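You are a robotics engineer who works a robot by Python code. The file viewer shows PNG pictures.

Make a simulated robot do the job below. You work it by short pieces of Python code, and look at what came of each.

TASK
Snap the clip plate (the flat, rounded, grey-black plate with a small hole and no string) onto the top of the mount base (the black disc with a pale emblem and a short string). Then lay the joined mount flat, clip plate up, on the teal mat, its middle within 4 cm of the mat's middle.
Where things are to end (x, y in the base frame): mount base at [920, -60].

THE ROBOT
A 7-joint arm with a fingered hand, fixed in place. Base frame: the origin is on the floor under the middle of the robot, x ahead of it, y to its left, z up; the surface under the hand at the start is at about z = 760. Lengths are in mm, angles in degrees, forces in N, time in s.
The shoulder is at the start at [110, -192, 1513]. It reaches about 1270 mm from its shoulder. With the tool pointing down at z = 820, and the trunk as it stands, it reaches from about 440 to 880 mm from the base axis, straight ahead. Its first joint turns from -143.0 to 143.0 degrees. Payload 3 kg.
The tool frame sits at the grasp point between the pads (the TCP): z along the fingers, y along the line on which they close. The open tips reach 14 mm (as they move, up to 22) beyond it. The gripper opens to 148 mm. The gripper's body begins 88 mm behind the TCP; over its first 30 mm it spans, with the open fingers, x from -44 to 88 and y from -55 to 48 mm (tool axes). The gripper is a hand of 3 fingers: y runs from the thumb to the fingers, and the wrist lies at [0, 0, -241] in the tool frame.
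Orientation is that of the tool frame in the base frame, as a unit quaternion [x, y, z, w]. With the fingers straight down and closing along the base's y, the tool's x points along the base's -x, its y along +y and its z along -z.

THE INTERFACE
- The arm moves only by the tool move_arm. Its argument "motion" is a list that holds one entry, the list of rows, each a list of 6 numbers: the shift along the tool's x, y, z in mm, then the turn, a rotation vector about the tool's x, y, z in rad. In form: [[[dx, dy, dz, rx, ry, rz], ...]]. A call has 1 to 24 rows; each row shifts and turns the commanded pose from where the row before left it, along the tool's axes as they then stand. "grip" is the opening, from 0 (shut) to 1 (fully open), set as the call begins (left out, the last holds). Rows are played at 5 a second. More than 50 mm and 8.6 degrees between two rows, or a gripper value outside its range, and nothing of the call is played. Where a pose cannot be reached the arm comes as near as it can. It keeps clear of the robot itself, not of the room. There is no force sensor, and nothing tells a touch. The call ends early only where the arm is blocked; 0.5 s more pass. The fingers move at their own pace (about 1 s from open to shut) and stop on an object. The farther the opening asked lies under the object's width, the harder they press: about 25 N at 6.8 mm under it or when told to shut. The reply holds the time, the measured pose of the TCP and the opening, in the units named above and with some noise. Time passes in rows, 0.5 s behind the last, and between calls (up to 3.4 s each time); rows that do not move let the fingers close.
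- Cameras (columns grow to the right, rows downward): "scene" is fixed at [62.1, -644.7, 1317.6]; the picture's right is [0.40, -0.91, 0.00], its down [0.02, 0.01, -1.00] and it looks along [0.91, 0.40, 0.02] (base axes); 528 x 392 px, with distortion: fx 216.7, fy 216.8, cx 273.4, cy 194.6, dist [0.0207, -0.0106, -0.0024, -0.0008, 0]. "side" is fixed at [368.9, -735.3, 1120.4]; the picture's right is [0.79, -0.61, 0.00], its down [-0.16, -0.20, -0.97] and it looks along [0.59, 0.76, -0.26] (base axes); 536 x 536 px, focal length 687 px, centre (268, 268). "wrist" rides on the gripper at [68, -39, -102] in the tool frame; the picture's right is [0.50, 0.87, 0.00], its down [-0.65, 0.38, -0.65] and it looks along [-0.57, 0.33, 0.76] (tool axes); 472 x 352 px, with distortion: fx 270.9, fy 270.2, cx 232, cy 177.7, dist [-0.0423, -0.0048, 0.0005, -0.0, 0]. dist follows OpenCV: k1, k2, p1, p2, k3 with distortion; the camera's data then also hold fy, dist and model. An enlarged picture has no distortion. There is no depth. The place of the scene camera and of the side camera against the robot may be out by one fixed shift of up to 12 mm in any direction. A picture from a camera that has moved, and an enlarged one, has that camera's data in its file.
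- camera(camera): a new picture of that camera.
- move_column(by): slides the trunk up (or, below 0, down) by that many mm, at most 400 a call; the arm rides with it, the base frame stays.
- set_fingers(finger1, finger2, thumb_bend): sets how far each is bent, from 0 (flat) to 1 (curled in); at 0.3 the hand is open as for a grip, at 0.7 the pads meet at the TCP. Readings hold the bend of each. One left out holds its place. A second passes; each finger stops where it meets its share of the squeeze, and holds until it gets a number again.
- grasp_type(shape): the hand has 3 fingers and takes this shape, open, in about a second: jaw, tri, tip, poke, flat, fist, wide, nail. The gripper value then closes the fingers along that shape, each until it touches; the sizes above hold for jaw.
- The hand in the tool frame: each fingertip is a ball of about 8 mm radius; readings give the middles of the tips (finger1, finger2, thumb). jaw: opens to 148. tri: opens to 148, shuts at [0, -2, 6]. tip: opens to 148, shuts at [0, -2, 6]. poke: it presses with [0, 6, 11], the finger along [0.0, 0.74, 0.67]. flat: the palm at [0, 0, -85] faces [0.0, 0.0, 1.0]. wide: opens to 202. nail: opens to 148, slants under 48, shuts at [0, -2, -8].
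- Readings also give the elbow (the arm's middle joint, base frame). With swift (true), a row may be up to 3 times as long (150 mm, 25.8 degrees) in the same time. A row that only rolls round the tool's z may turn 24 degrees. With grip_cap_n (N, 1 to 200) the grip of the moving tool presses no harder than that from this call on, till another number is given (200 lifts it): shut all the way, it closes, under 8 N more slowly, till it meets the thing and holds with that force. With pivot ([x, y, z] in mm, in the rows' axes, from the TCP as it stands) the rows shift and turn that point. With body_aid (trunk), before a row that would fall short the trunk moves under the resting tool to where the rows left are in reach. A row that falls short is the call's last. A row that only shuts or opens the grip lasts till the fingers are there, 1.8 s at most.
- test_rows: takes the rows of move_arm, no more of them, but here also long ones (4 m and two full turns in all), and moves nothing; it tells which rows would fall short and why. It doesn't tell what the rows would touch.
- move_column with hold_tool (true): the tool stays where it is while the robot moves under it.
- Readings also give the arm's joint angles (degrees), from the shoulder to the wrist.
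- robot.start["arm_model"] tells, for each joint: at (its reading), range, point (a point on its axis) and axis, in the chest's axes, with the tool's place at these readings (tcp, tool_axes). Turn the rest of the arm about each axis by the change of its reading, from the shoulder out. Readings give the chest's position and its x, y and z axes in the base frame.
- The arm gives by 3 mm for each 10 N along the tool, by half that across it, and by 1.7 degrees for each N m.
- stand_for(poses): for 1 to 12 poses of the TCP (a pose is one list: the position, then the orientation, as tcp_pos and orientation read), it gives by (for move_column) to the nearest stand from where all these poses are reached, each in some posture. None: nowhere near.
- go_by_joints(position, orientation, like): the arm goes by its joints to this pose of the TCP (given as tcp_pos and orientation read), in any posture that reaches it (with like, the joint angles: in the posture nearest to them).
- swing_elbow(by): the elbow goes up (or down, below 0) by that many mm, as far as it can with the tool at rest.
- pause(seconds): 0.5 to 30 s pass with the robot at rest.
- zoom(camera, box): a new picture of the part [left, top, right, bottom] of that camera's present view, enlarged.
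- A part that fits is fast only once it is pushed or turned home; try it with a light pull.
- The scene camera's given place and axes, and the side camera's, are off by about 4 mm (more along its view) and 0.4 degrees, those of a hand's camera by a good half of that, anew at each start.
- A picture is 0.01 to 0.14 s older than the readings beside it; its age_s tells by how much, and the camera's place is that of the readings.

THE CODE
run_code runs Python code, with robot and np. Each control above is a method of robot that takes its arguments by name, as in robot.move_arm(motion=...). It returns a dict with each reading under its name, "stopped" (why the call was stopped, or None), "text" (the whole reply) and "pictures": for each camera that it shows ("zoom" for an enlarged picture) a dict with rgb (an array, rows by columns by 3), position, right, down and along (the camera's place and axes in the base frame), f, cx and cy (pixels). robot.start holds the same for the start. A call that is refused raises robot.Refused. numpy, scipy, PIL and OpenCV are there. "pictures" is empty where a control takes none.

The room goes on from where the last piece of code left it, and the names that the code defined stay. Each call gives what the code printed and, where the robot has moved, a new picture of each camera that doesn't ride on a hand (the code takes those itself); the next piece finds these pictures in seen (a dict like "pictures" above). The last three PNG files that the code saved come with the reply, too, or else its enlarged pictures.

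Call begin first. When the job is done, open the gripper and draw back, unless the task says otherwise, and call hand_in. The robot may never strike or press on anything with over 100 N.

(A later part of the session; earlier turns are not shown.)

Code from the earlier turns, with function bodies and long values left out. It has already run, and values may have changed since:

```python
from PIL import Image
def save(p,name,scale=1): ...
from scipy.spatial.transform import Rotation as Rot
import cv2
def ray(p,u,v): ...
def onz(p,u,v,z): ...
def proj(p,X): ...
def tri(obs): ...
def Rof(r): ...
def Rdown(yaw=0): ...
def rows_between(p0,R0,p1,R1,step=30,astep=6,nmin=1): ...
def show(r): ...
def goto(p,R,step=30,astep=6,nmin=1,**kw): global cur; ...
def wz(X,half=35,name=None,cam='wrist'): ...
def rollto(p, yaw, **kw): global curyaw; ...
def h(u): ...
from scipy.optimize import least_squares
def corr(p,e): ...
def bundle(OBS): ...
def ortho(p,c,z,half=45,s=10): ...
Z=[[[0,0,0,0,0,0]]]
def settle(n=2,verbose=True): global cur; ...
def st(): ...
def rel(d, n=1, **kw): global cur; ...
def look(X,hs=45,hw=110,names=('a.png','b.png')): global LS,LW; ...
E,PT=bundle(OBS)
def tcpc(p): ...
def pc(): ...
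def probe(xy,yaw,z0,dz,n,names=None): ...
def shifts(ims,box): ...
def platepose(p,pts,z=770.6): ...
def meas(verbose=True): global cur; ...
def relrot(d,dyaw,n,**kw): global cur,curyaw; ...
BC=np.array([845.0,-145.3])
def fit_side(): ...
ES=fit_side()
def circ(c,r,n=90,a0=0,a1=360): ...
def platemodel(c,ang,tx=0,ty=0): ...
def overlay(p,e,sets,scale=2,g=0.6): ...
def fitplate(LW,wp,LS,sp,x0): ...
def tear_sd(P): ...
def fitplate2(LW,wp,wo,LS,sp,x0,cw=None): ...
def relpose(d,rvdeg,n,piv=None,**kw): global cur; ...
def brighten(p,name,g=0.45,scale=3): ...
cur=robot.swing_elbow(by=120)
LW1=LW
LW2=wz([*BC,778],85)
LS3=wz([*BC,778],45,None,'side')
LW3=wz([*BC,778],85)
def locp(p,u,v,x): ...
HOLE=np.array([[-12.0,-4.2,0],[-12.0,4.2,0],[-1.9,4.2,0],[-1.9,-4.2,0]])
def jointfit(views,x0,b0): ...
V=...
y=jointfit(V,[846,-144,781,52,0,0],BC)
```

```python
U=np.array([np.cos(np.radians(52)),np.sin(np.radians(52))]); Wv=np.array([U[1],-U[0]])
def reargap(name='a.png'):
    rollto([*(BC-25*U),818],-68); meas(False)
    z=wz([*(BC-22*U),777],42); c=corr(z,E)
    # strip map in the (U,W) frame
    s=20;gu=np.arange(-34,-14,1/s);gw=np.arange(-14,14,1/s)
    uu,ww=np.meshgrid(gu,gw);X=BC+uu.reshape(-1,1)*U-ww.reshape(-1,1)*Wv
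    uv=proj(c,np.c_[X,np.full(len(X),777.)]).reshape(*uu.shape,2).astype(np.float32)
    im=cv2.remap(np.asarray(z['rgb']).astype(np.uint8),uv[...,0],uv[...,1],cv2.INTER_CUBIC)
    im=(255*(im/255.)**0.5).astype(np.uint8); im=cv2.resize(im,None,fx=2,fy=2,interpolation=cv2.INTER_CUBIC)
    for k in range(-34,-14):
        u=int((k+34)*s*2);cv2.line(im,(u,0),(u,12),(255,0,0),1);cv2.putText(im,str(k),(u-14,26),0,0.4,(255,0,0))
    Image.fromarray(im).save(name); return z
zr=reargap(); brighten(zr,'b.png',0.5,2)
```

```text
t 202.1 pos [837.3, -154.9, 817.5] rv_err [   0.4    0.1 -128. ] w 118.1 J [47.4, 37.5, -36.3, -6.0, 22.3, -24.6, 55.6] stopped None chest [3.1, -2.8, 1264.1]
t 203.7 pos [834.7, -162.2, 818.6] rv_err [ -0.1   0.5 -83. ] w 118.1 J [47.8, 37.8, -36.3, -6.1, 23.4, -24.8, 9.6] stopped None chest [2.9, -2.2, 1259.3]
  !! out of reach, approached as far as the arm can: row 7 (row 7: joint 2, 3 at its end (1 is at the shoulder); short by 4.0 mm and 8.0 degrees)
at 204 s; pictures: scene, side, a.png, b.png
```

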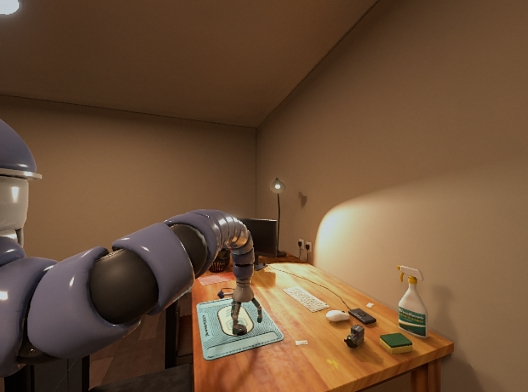

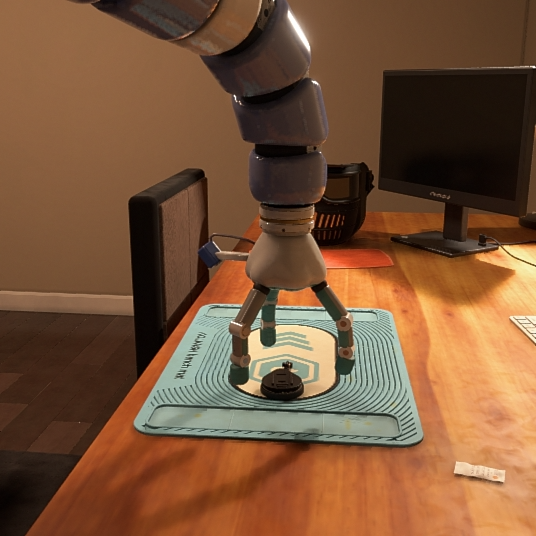

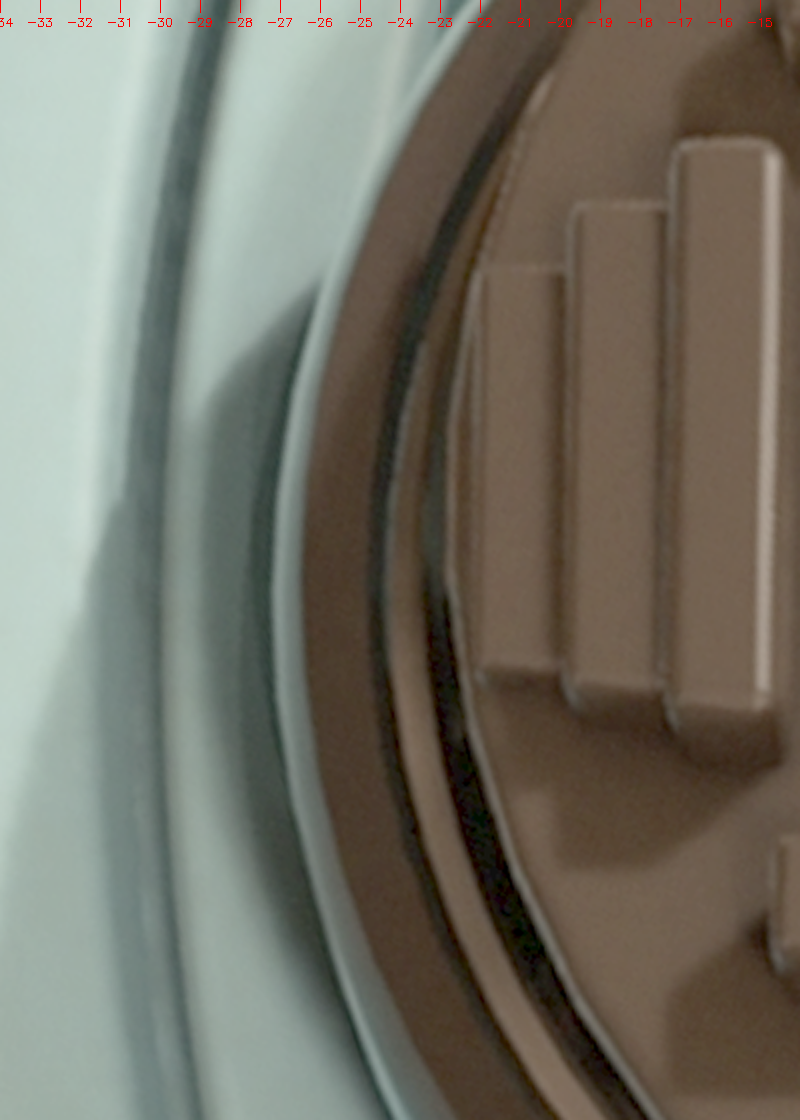

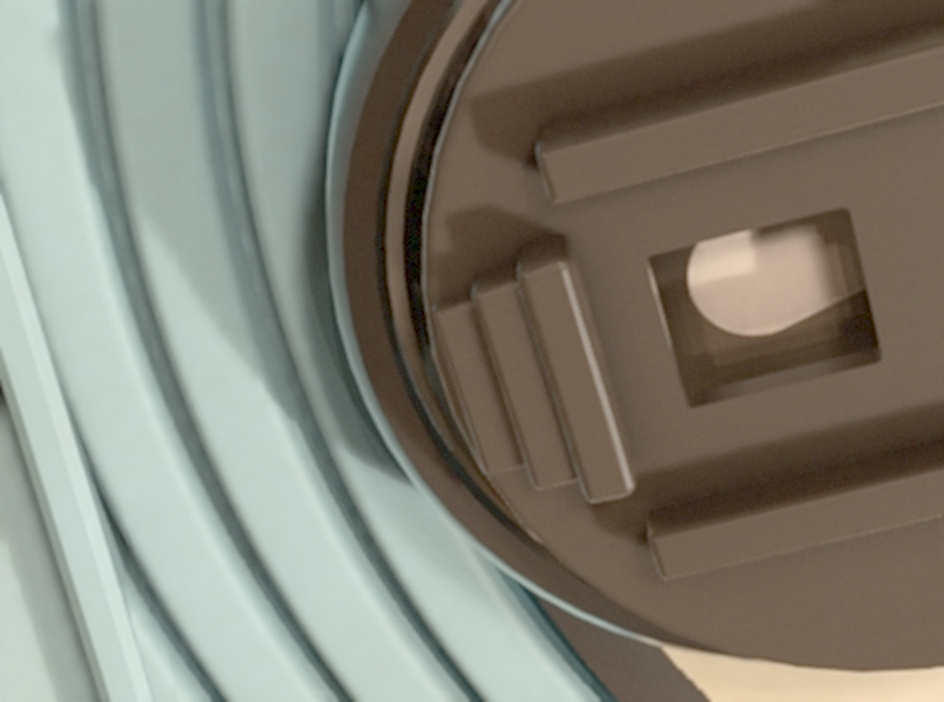

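```python
meas(); curyaw=-83
goto([846,-144,815],Rdown(-38),step=10,astep=6); curyaw=-38
cur=robot.grasp_type(shape='nail'); cur=robot.move_arm(motion=Z,grip=0.37,grip_cap_n=10)
meas(); BC2=np.array([845.1,-145.5])
goto([*BC2,795],Rdown(-38),step=8)
ps=[meas()]
for i in range(4):
    rel([0,0,-3]); ps.append(meas()+[0,0,3*(i+1)])
est=np.mean(ps,0)-[0,0,12]; print(est)
rel([*(BC2-est[:2]),775-est[2]],3); p=meas()
look([*BC,778],45,120); brighten(LW,'b.png',0.5,2)
```

```text
t 204.7 pos [834.3, -162.1, 818.0] tilt [-0.51  0.21] yaw -83.04 w 118.1 tips [[57.8, 35.2, 6.0], [-57.6, 34.0, 6.3], [0.4, -67.1, 5.9]] J [47.8, 37.8, -36.3, -6.1, 23.4, -24.8, 9.7] chestz 1259.3
t 206.8 pos [845.3, -144.1, 814.1] rv_err [  0.    0.1 -37.8] w 118.1 J [49.0, 32.3, -35.7, -1.4, 6.3, -28.9, -30.2] stopped None chest [2.9, -2.2, 1259.6]
t 210.7 pos [845.2, -143.6, 814.3] tilt [-0.18 -0.18] yaw -37.9 w 54.3 tips [[29.3, 17.6, -4.6], [-29.1, 17.8, -3.8], [0.5, -35.2, -3.9]] J [49.0, 32.3, -35.7, -1.4, 6.3, -28.9, -30.2] chestz 1259.6
t 211.7 pos [846.5, -145.8, 795.3] rv_err [ -0.2   0.1 -37.9] w 54.3 J [47.6, 32.0, -34.8, -2.3, 5.6, -27.7, -30.9] stopped None chest [2.6, -1.7, 1266.6]
t 212.2 pos [846.1, -145.8, 795.1] tilt [-0.16 -0.14] yaw -37.84 w 54.3 tips [[29.3, 17.6, -4.6], [-29.1, 17.8, -3.8], [0.5, -35.2, -3.9]] J [47.6, 32.1, -34.9, -2.3, 5.6, -27.6, -30.8] chestz 1266.7
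t 213.2 pos [845.6, -145.6, 791.9] tilt [-0.16 -0.21] yaw -37.94 w 54.3 tips [[29.3, 17.6, -4.6], [-29.1, 17.8, -3.8], [0.5, -35.2, -3.9]] J [47.2, 32.0, -34.6, -2.5, 5.4, -27.5, -30.9] chestz 1266.7
t 214.4 pos [846.2, -146.0, 789.3] tilt [-0.09 -0.15] yaw -37.92 w 54.3 tips [[29.3, 17.6, -4.6], [-29.1, 17.8, -3.8], [0.5, -35.2, -3.9]] J [47.1, 31.9, -34.5, -2.6, 5.3, -27.3, -31.0] chestz 1266.7
t 215.5 pos [846.2, -147.7, 786.0] tilt [-0.14 -0.15] yaw -37.92 w 54.3 tips [[29.3, 17.6, -4.6], [-29.1, 17.8, -3.8], [0.5, -35.2, -3.9]] J [47.0, 31.9, -34.4, -2.7, 5.1, -27.2, -31.1] chestz 1266.7
t 216.8 pos [845.4, -147.4, 781.5] tilt [-0.1  -0.18] yaw -37.88 w 54.3 tips [[29.3, 17.6, -4.6], [-29.1, 17.8, -3.8], [0.5, -35.2, -3.9]] J [46.8, 31.9, -34.3, -2.8, 5.0, -27.0, -31.2] chestz 1266.7
[ 845.9  -146.5   782.76]
t 218.5 pos [843.8, -146.4, 774.6] tilt [-0.14 -0.17] yaw -37.92 w 54.3 tips [[29.3, 17.6, -4.6], [-29.1, 17.8, -3.8], [0.5, -35.2, -3.9]] J [46.6, 31.8, -34.3, -3.1, 4.8, -26.6, -31.0] chestz 1266.7
at 219 s; pictures: scene, side, a.png, b.png
```

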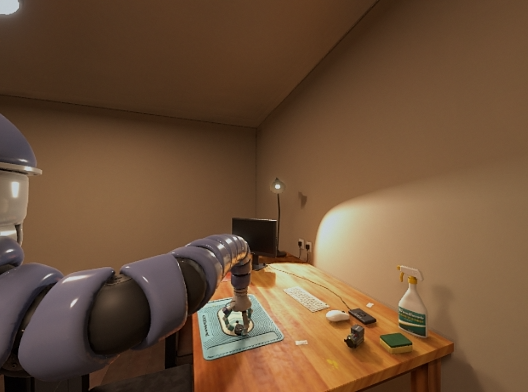

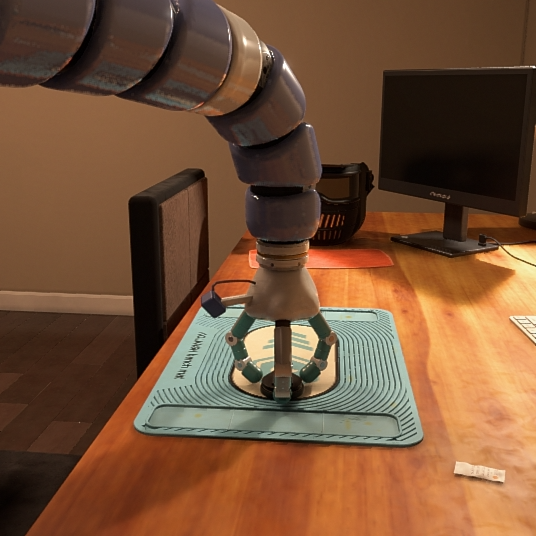

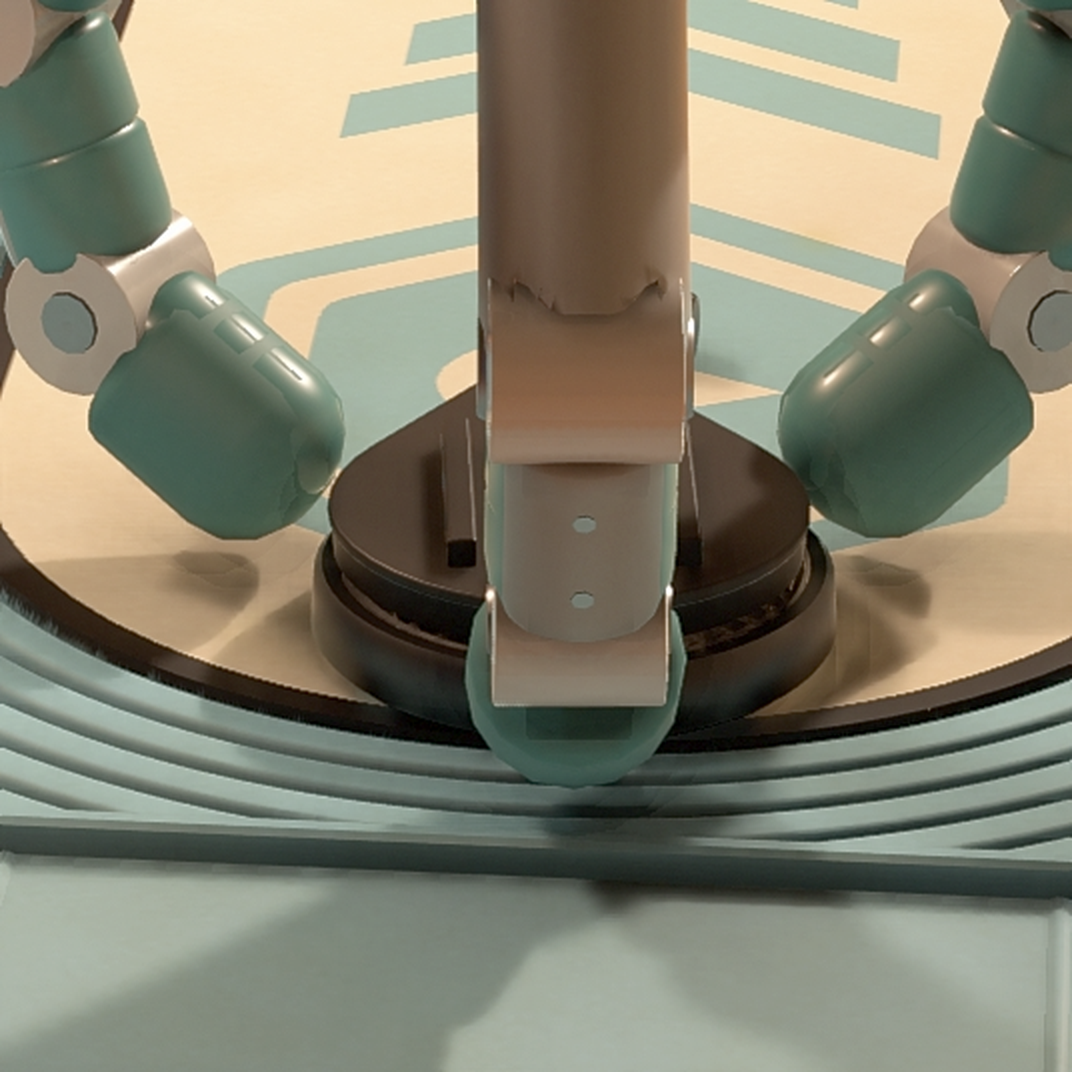

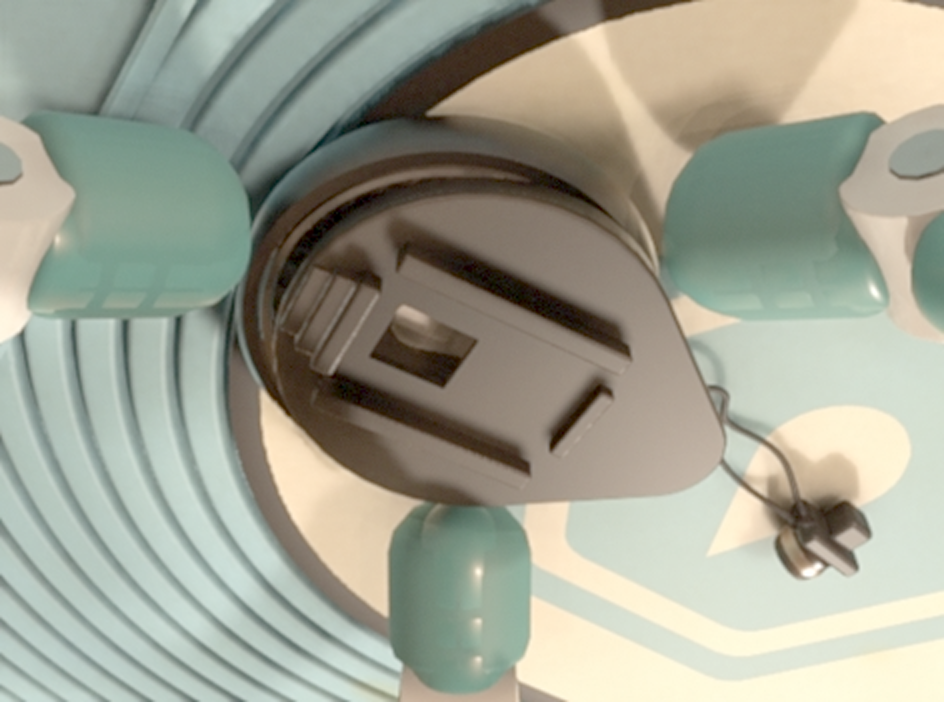

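```python
rel([*(1.2*Wv),0.0],2); meas()
cur=robot.move_arm(motion=Z,grip=0.29,grip_cap_n=3); p=meas()
look([*BC,778],45,120); brighten(LW,'b.png',0.5,2); brighten(LS,'a.png',0.5,2)
```

```text
t 219.8 pos [844.8, -146.1, 774.3] tilt [-0.12 -0.2 ] yaw -37.84 w 54.3 tips [[29.3, 17.6, -4.6], [-29.1, 17.8, -3.8], [0.5, -35.2, -3.9]] J [46.5, 31.8, -34.2, -3.1, 4.7, -26.6, -31.1] chestz 1266.7
t 221.5 pos [844.9, -146.3, 774.6] tilt [-0.08 -0.11] yaw -37.88 w 45.5 tips [[25.6, 13.7, -7.8], [-25.4, 13.6, -8.6], [0.1, -31.1, -7.9]] J [46.5, 31.8, -34.2, -3.0, 4.8, -26.6, -31.1] chestz 1266.7
at 222 s; pictures: scene, side, b.png, a.png
```

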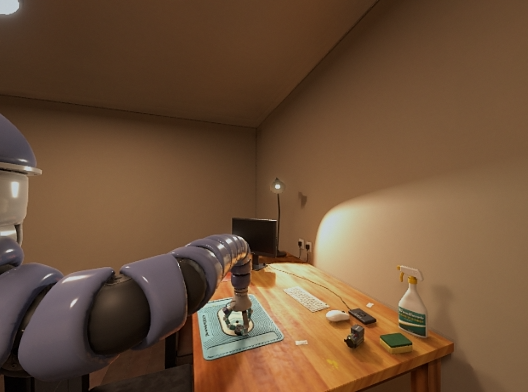

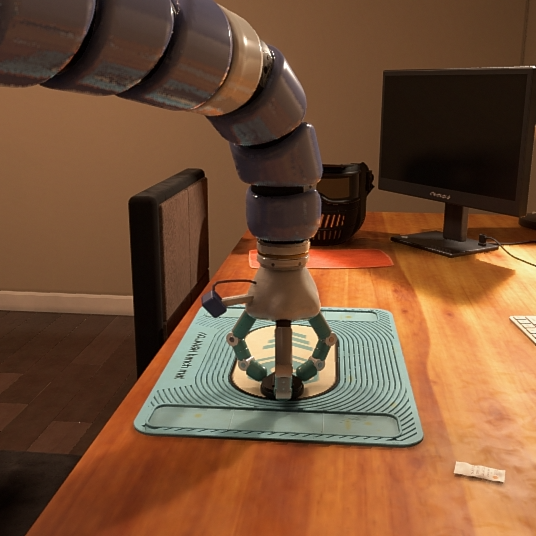

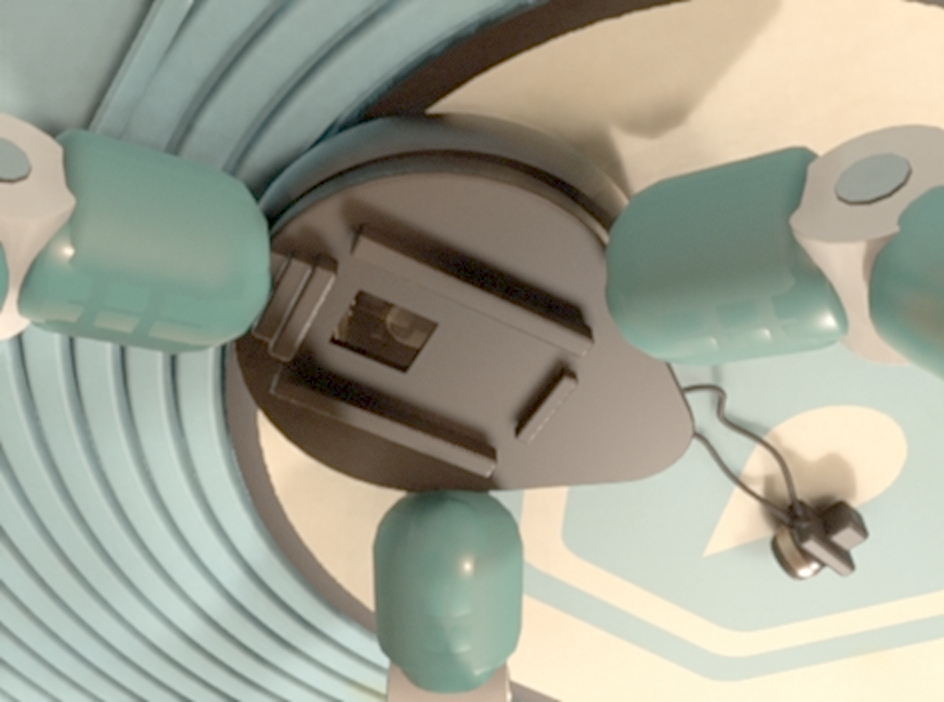

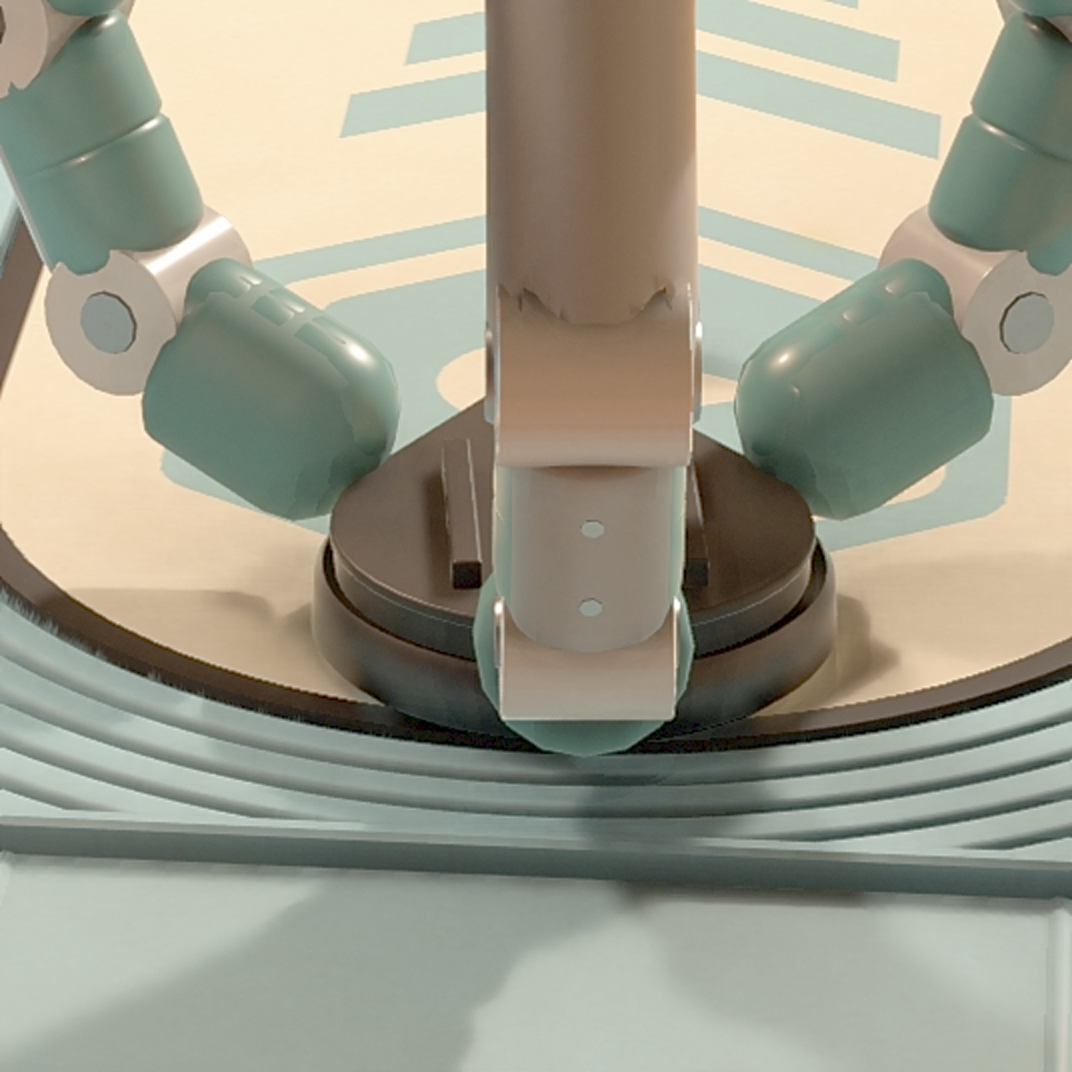

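```python
V=[(LW,E,dict(B=(360,289),A=(330,340),D=(407,373),C=(439,325)),[(275,237),(330,192),(400,171),(470,175),(540,197),(600,240),(236,350),(255,405),(300,453),(360,482),(520,488),(630,482),(675,465),(693,430),(680,388)],[]),
(LS,ES,{},[(330,528),(345,493),(400,455),(460,413),(730,447),(790,487),(815,530),(790,575),(720,608),(450,613),(380,590),(345,562)],[])]
def platefit(views,x0,sig=0.8):
    n=len(views)
    def f(y):
        x=y[:6];r=[]
        for i,(p,e,holes,outl,ring) in enumerate(views):
            c=corr(p,e);sh=y[6+3*i:9+3*i];c['position']=c['position']+sh
            r.append(sh/(sig if e is E else 0.05)*0.25)
            for k,(u,v) in holes.items(): r.append((locp(c,h(u),h(v),x)-HOLE['ABCD'.index(k)])[:2])
            r.append([tear_sd(locp(c,h(u),h(v),x))+0.1 for u,v in outl])
        return np.concatenate(r)
    s=least_squares(f,np.r_[x0,np.zeros(3*n)]);print(s.x.round(2),np.sqrt(np.mean(s.fun**2)).round(2));return s.x
xa=platefit(V,[845,-146,780,52,0,0])
print('U,W',(xa[:2]-BC2)@U,(xa[:2]-BC2)@Wv)
print('before U,W',(y[:2]-BC2)@U,(y[:2]-BC2)@Wv)
```

```text
[ 843.06 -147.98  780.03   53.5     0.17   -0.17   -0.12   -0.     -0.12
    0.      0.      0.  ] 0.19
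U,W -3.2084266499464897 -0.08223600387196527
before U,W 1.6570494052490097 -0.11094731217741717
at 222 s; pictures: none, as the robot has not moved
```

```python
def gray(p): return (255*(cv2.cvtColor(np.asarray(p['rgb']).astype(np.uint8),cv2.COLOR_RGB2GRAY)/255.)**0.5).astype(np.float32)
def track(ref,new,box,m=16):
    l,t,r,b=box;up=4
    T=cv2.resize(gray(ref)[t:b,l:r],None,fx=up,fy=up,interpolation=cv2.INTER_CUBIC);S=cv2.resize(gray(new)[t-m:b+m,l-m:r+m],None,fx=up,fy=up,interpolation=cv2.INTER_CUBIC)
    M=cv2.matchTemplate(S,T,cv2.TM_CCOEFF_NORMED);_,mv,_,loc=cv2.minMaxLoc(M)
    return (loc[0]/up-m,loc[1]/up-m,round(mv,2))
ref=LS3
def state():
    z=wz([*BC,778],45,None,'side')
    a=track(ref,z,(205,255,238,300));b=track(ref,z,(150,315,215,365));c=track(ref,z,(380,300,425,350))
    print('plate px',a,'-> U',round(1.66-a[1]/2.15,2),'W',round(-0.11+a[0]/5,2),'base px',b,c);return z,1.66-a[1]/2.15
state()
for i in range(4):
    z,u=state()
    if u>-0.35: break
    rel([*(min(1.5,-u)*U),0],2); robot.pause(seconds=0.5)
z,u=state(); meas()
look([*BC,778],45,120); brighten(LW,'b.png',0.5,2); brighten(LS,'a.png',0.5,2)
```

```text
plate px (2.25, 10.75, 0.93) -> U -3.34 W 0.34 base px (-0.5, 0.0, 0.98) (-2.25, 3.0, 0.77)
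plate px (2.25, 10.75, 0.93) -> U -3.34 W 0.34 base px (-0.5, 0.0, 0.98) (-2.25, 3.0, 0.77)
plate px (1.75, 7.5, 0.93) -> U -1.83 W 0.24 base px (0.0, 0.0, 0.98) (-2.75, 2.75, 0.81)
plate px (3.75, 6.0, 0.96) -> U -1.13 W 0.64 base px (1.5, 0.25, 0.98) (-3.5, 3.5, 0.81)
plate px (3.0, 5.25, 0.94) -> U -0.78 W 0.49 base px (1.5, 0.25, 0.98) (-3.75, 2.75, 0.83)
plate px (0.75, 3.25, 0.94) -> U 0.15 W 0.04 base px (1.0, 0.0, 0.98) (-4.75, 2.75, 0.82)
t 226.8 pos [847.4, -142.8, 775.8] tilt [-0.05 -0.19] yaw -37.94 w 44.7 tips [[24.1, 13.1, -8.7], [-24.2, 13.3, -8.9], [-0.2, -32.7, -7.3]] J [45.5, 31.7, -33.7, -3.0, 4.4, -26.7, -31.0] chestz 1266.7
at 227 s; pictures: scene, side, b.png, a.png
```

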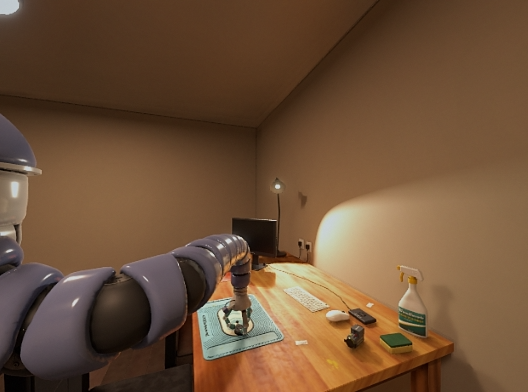

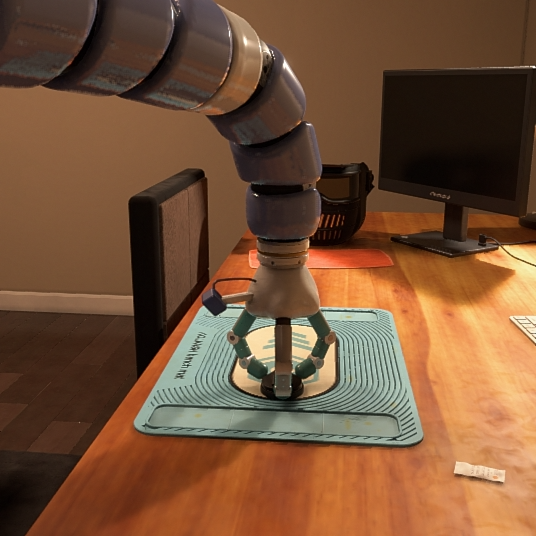

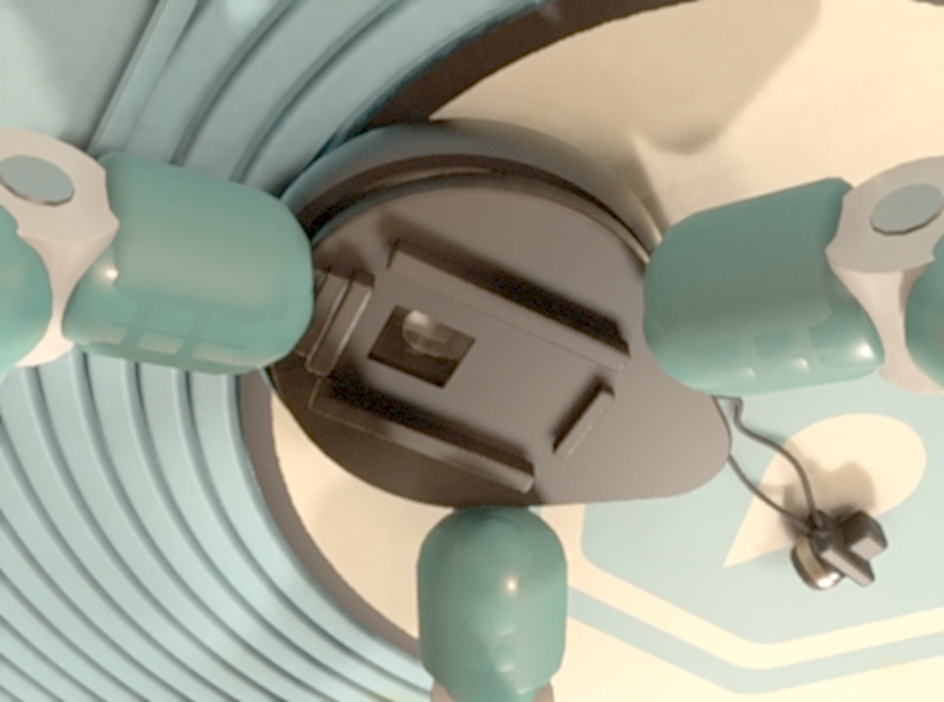

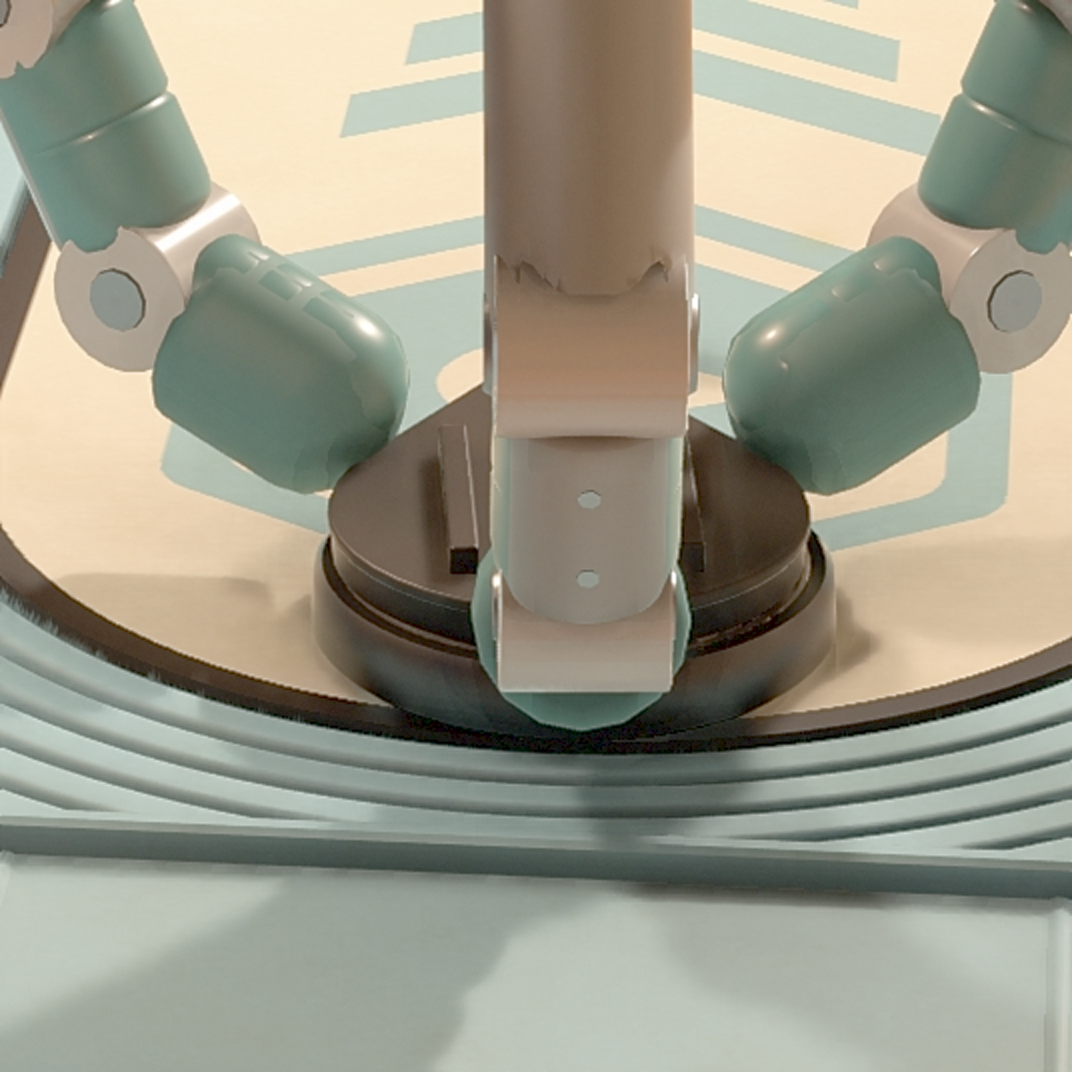

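```python
cur=robot.move_arm(motion=Z,grip=0.36,grip_cap_n=10); rel([0,0,36],4); meas()
cur=robot.grasp_type(shape='tip'); 
pre,u=state(); preW=wz([*BC,778],85); brighten(preW,'c.png',0.5,2)
cur=robot.move_arm(motion=Z,grip=0.0,grip_cap_n=40); p=meas()
T=BC2-2*U
rel([T[0]-p[0],T[1]-p[1],802-p[2]],3); p=meas(); zc_=802
for i in range(6):
    rel([0,0,-2],1); zc_-=2; print('cmd',zc_); meas(); z,u=state()
brighten(z,'a.png',0.5,2)
```

```text
t 230.6 pos [847.7, -142.9, 810.8] tilt [ 0.25 -0.07] yaw -37.93 w 51.9 tips [[30.2, 17.2, -4.7], [-29.8, 16.7, -5.5], [0.0, -33.9, -4.9]] J [48.0, 32.2, -35.2, -1.8, 6.1, -28.3, -30.4] chestz 1266.7
plate px (1.75, 1.0, 0.97) -> U 1.19 W 0.24 base px (3.75, 0.75, 0.99) (1.5, 0.75, 0.8)
t 238.2 pos [847.8, -142.9, 810.8] tilt [ 0.25 -0.07] yaw -37.93 w 36.3 tips [[6.8, 2.7, 7.2], [-6.1, 0.5, 7.8], [-0.1, -48.1, 5.3]] J [48.0, 32.2, -35.2, -1.8, 6.1, -28.3, -30.4] chestz 1266.7
t 240.8 pos [844.6, -146.3, 803.2] tilt [ 0.22 -0.06] yaw -37.89 w 0.1 tips [[6.3, 4.2, 8.1], [-5.4, 2.7, 6.9], [-0.5, -8.6, 6.3]] J [48.7, 32.2, -35.5, -2.1, 6.0, -27.8, -30.6] chestz 1266.7
cmd 800
t 242.1 pos [844.8, -146.1, 801.2] tilt [ 0.22 -0.06] yaw -37.9 w 0.1 tips [[5.1, 3.1, 7.7], [-5.4, 1.5, 6.6], [-0.2, -6.2, 5.0]] J [48.6, 32.2, -35.5, -2.2, 6.0, -27.7, -30.6] chestz 1266.7
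plate px (2.0, 1.25, 0.78) -> U 1.08 W 0.29 base px (3.75, 0.75, 0.99) (2.0, 0.25, 1.0)
cmd 798
t 243.2 pos [844.3, -146.3, 798.3] tilt [ 0.24 -0.07] yaw -37.9 w 0.1 tips [[5.1, 3.1, 7.7], [-5.4, 1.5, 6.6], [-0.2, -6.2, 5.0]] J [48.6, 32.2, -35.5, -2.3, 5.9, -27.6, -30.6] chestz 1266.7
plate px (2.25, 1.5, 0.75) -> U 0.96 W 0.34 base px (3.75, 0.75, 0.99) (2.0, 0.25, 1.0)
cmd 796
t 244.2 pos [844.2, -146.1, 796.7] tilt [ 0.25 -0.09] yaw -37.88 w 0.1 tips [[5.1, 3.1, 7.7], [-5.4, 1.5, 6.6], [-0.2, -6.2, 5.0]] J [48.4, 32.1, -35.3, -2.3, 5.8, -27.5, -30.7] chestz 1266.7
plate px (1.75, 1.5, 0.63) -> U 0.96 W 0.24 base px (3.75, 0.75, 0.99) (2.0, 0.25, 1.0)
cmd 794
t 245.2 pos [844.1, -145.8, 795.0] tilt [ 0.18 -0.05] yaw -37.85 w 0.1 tips [[5.1, 3.1, 7.7], [-5.4, 1.5, 6.6], [-0.2, -6.2, 5.0]] J [48.4, 32.1, -35.4, -2.4, 5.8, -27.4, -30.6] chestz 1266.7
plate px (1.0, 1.75, 0.65) -> U 0.85 W 0.09 base px (0.75, 0.0, 0.99) (1.25, 0.25, 0.99)
cmd 792
t 246.3 pos [844.7, -145.2, 794.1] tilt [ 0.17 -0.06] yaw -37.9 w 0.1 tips [[5.4, 2.9, 6.3], [-5.4, 1.5, 6.6], [-0.2, -6.2, 5.0]] J [47.9, 32.1, -35.1, -2.4, 5.6, -27.4, -30.8] chestz 1267.1
plate px (-0.5, 1.5, 0.65) -> U 0.96 W -0.21 base px (0.75, 0.0, 0.99) (0.75, 0.25, 1.0)
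cmd 790
t 247.1 pos [844.6, -145.3, 794.0] tilt [0.21 0.  ] yaw -37.84 w 0.1 tips [[5.5, 3.5, 5.2], [-5.4, 1.5, 6.6], [-0.2, -6.2, 5.0]] J [48.0, 32.1, -35.1, -2.4, 5.6, -27.4, -30.8] chestz 1267.1
plate px (-0.5, 1.5, 0.66) -> U 0.96 W -0.21 base px (0.5, 0.0, 0.99) (0.75, 0.5, 1.0)
at 247 s; pictures: scene, side, c.png, a.png
```

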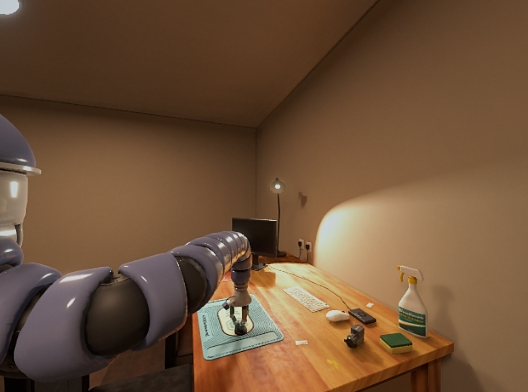

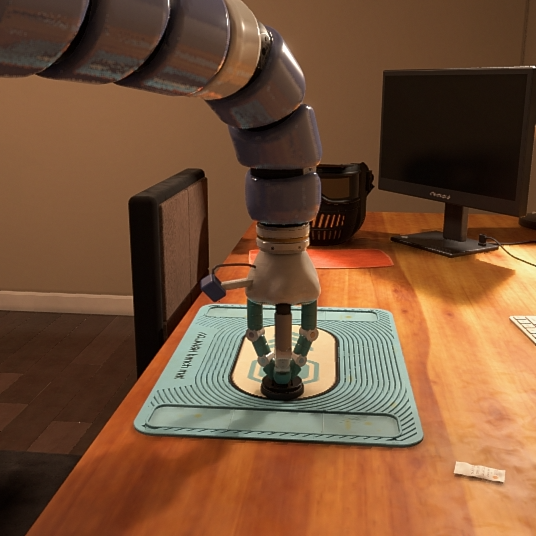

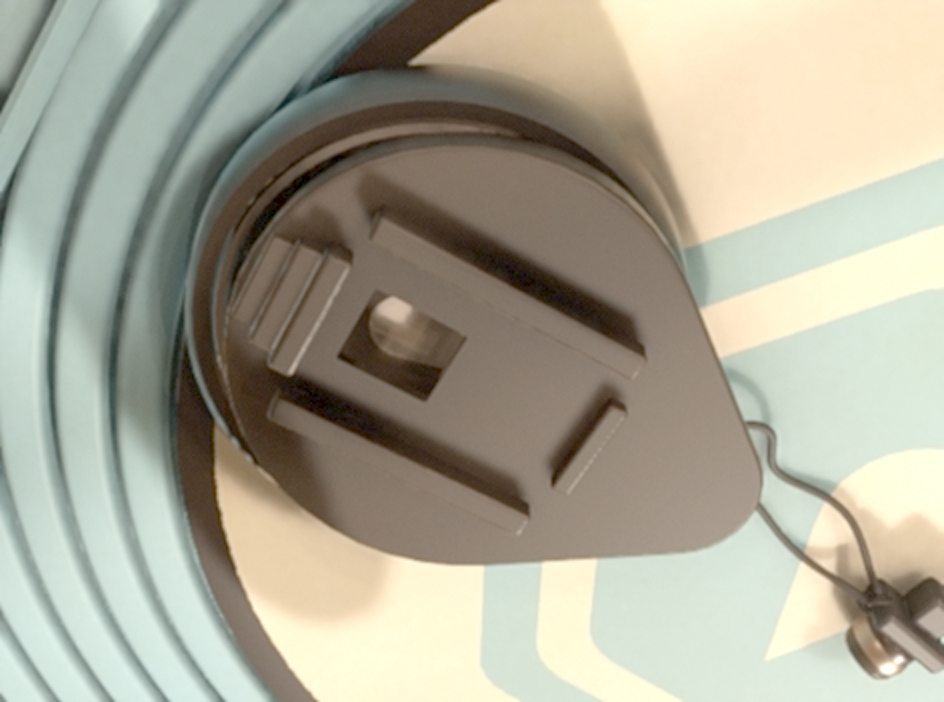

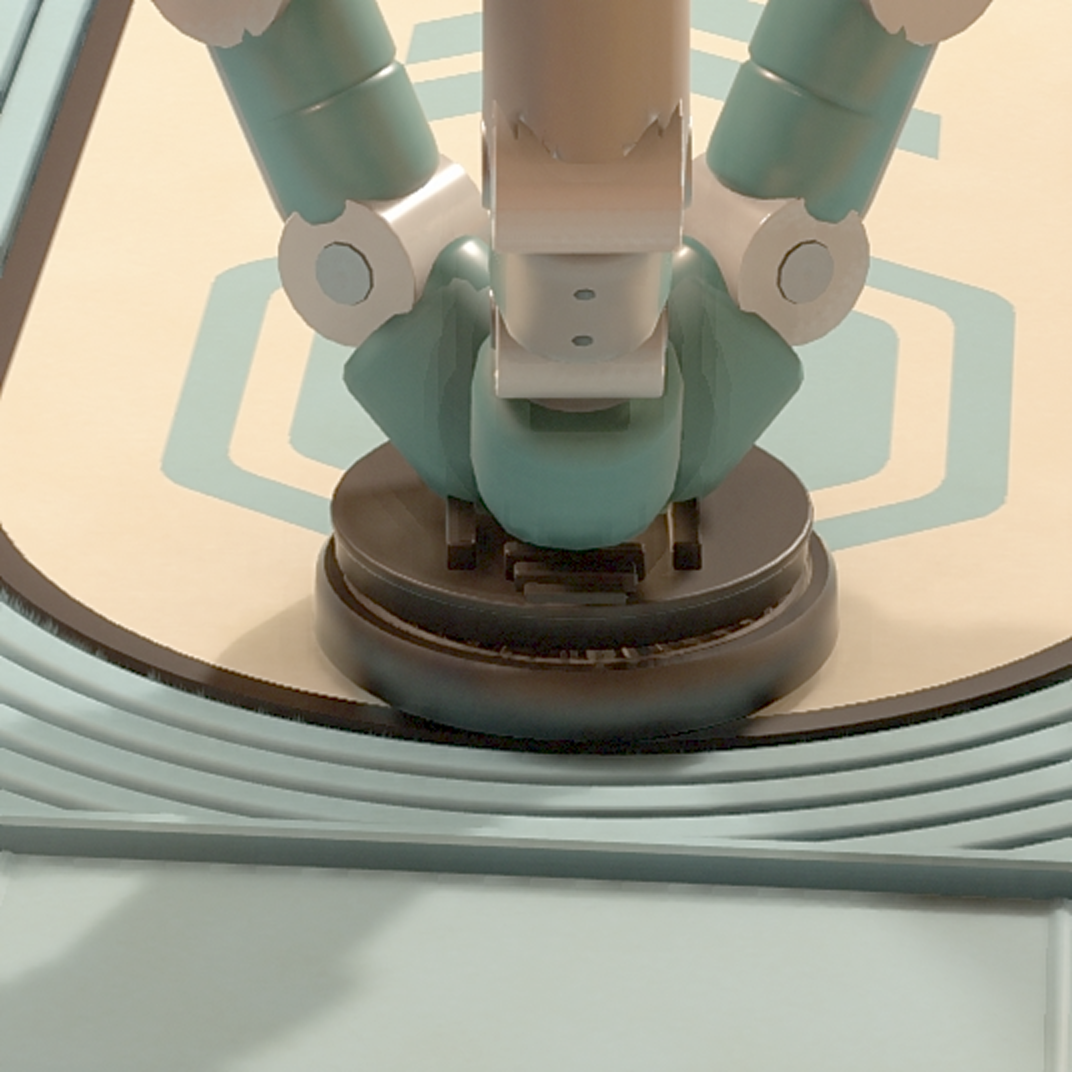

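```python
refp=z
for i in range(3):
    rel([0,0,-2.2],1); zc_-=2.2; print('cmd',zc_); meas(); z=wz([*BC,778],45,None,'side')
    print(track(refp,z,(215,272,330,305)),track(refp,z,(200,335,380,372)))
brighten(z,'a.png',0.5,2)
```

```text
cmd 787.8
t 248.4 pos [844.9, -145.3, 793.6] tilt [ 0.27 -0.06] yaw -37.84 w 0.1 tips [[5.1, 2.0, 5.6], [-5.4, 1.5, 6.6], [-0.2, -6.2, 5.0]] J [47.7, 32.0, -34.9, -2.5, 5.5, -27.3, -30.9] chestz 1266.5
(1.0, 0.25, 0.95) (0.5, 0.0, 0.98)
cmd 785.5999999999999
t 249.2 pos [845.8, -146.1, 794.0] tilt [ 0.34 -0.03] yaw -37.83 w 0.1 tips [[5.1, 2.0, 5.6], [-5.4, 1.5, 6.6], [0.8, -6.8, 5.9]] J [47.6, 32.0, -34.8, -2.5, 5.5, -27.3, -31.0] chestz 1266.6
(1.25, 0.5, 0.91) (0.75, 0.0, 0.97)
cmd 783.3999999999999
t 250.2 pos [846.1, -146.3, 793.9] tilt [0.4  0.11] yaw -37.88 w 0.1 tips [[5.1, 2.0, 5.6], [-4.1, 1.5, 5.5], [0.8, -6.8, 5.9]] J [47.5, 32.0, -34.7, -2.5, 5.5, -27.3, -31.1] chestz 1267.9
(2.0, 1.0, 0.87) (1.0, 0.25, 0.97)
at 250 s; pictures: scene, side, a.png
```

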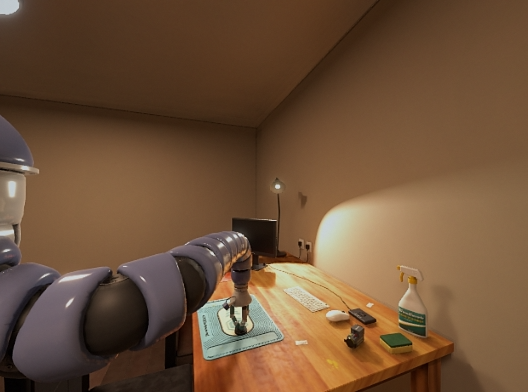

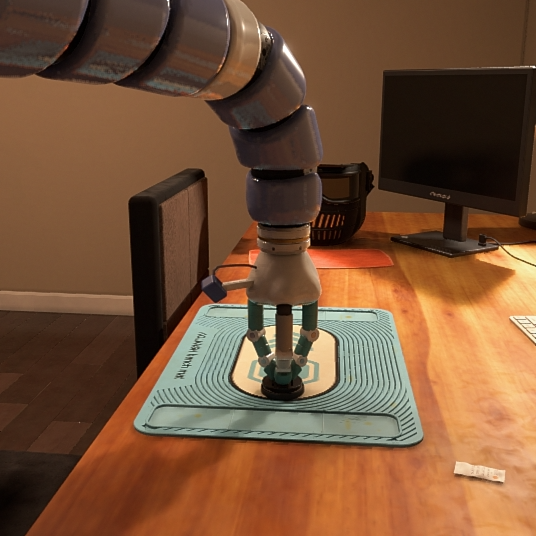

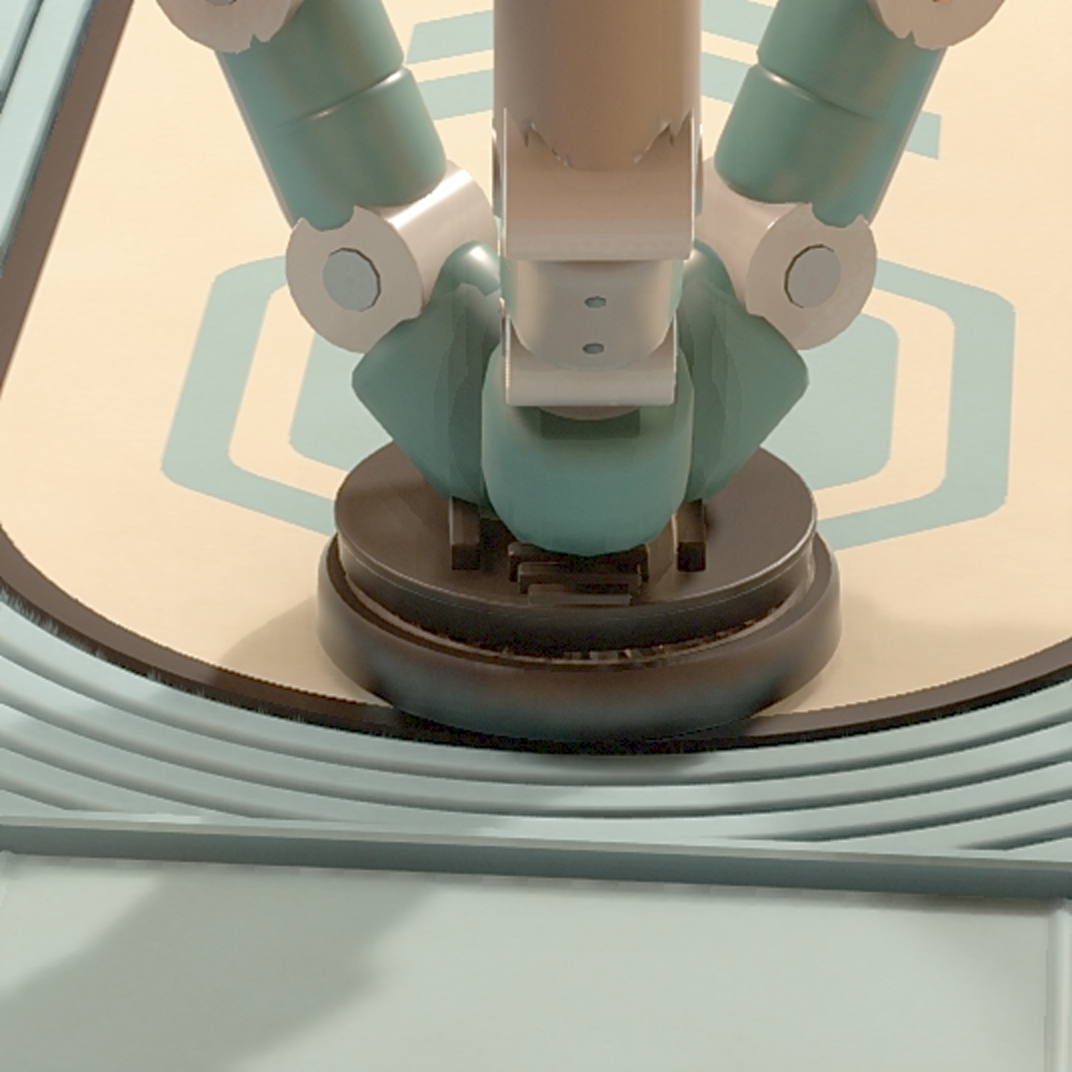

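```python
rel([0,0,14],4); rel([0,0,22],3); cur=robot.move_arm(motion=Z,grip=0.8); meas()
goto([848,-142,818],Rdown(-68),step=10); curyaw=-68; meas()
post,u=state(); print(track(pre,post,(215,255,330,305)),track(pre,post,(200,335,380,372)))
brighten(post,'a.png',0.5,2)
def reargap2(name='b.png'):
    z=wz([*(BC-22*U),777],42); c=corr(z,E)
    s=20;gu=np.arange(-34,-14,1/s);gw=np.arange(-14,14,1/s)
    uu,ww=np.meshgrid(gu,gw);X=BC+uu.reshape(-1,1)*U-ww.reshape(-1,1)*Wv
    uv=proj(c,np.c_[X,np.full(len(X),777.)]).reshape(*uu.shape,2).astype(np.float32)
    im=cv2.remap(np.asarray(z['rgb']).astype(np.uint8),uv[...,0],uv[...,1],cv2.INTER_CUBIC)
    im=(255*(im/255.)**0.5).astype(np.uint8); im=cv2.resize(im,None,fx=2,fy=2,interpolation=cv2.INTER_CUBIC)
    for k in range(-34,-14):
        u=int((k+34)*s*2);cv2.line(im,(u,0),(u,12),(255,0,0),1);cv2.putText(im,str(k),(u-14,26),0,0.4,(255,0,0))
    Image.fromarray(im).save(name)
    d=np.array([*(BC-25*U),777])-c['position']; print('dU per mm down',(d[:2]@U)/-d[2]); return z
zr=reargap2()
LW=wz([*BC,778],85); brighten(LW,'c.png',0.5,2)
```

```text
t 254.3 pos [844.4, -145.8, 821.4] tilt [ 0.21 -0.05] yaw -37.89 w 116.4 tips [[57.7, 33.7, 5.6], [-58.6, 34.1, 6.4], [-0.2, -67.0, 5.7]] J [49.6, 32.4, -36.0, -1.5, 6.7, -28.7, -30.3] chestz 1265.2
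t 256.1 pos [847.8, -142.4, 817.7] rv_err [  0.2   0.  -68.4] w 116.4 J [47.6, 33.1, -35.0, -2.3, 8.8, -27.9, -0.4] stopped None chest [2.3, -2.3, 1265.2]
t 256.6 pos [847.9, -142.5, 817.6] tilt [0.08 0.22] yaw -68.2 w 116.4 tips [[57.7, 33.7, 5.6], [-58.6, 34.1, 6.4], [-0.2, -67.0, 5.7]] J [47.5, 33.1, -34.9, -2.3, 8.7, -27.9, -0.5] chestz 1265.2
plate px (0.5, 1.5, 0.98) -> U 0.96 W -0.01 base px (1.0, 0.0, 0.99) (1.75, 0.25, 0.99)
(-1.25, 0.75, 0.4) (0.0, 0.25, 0.74)
dU per mm down -0.20903314851907887
at 257 s; pictures: scene, side, a.png, b.png, c.png
```

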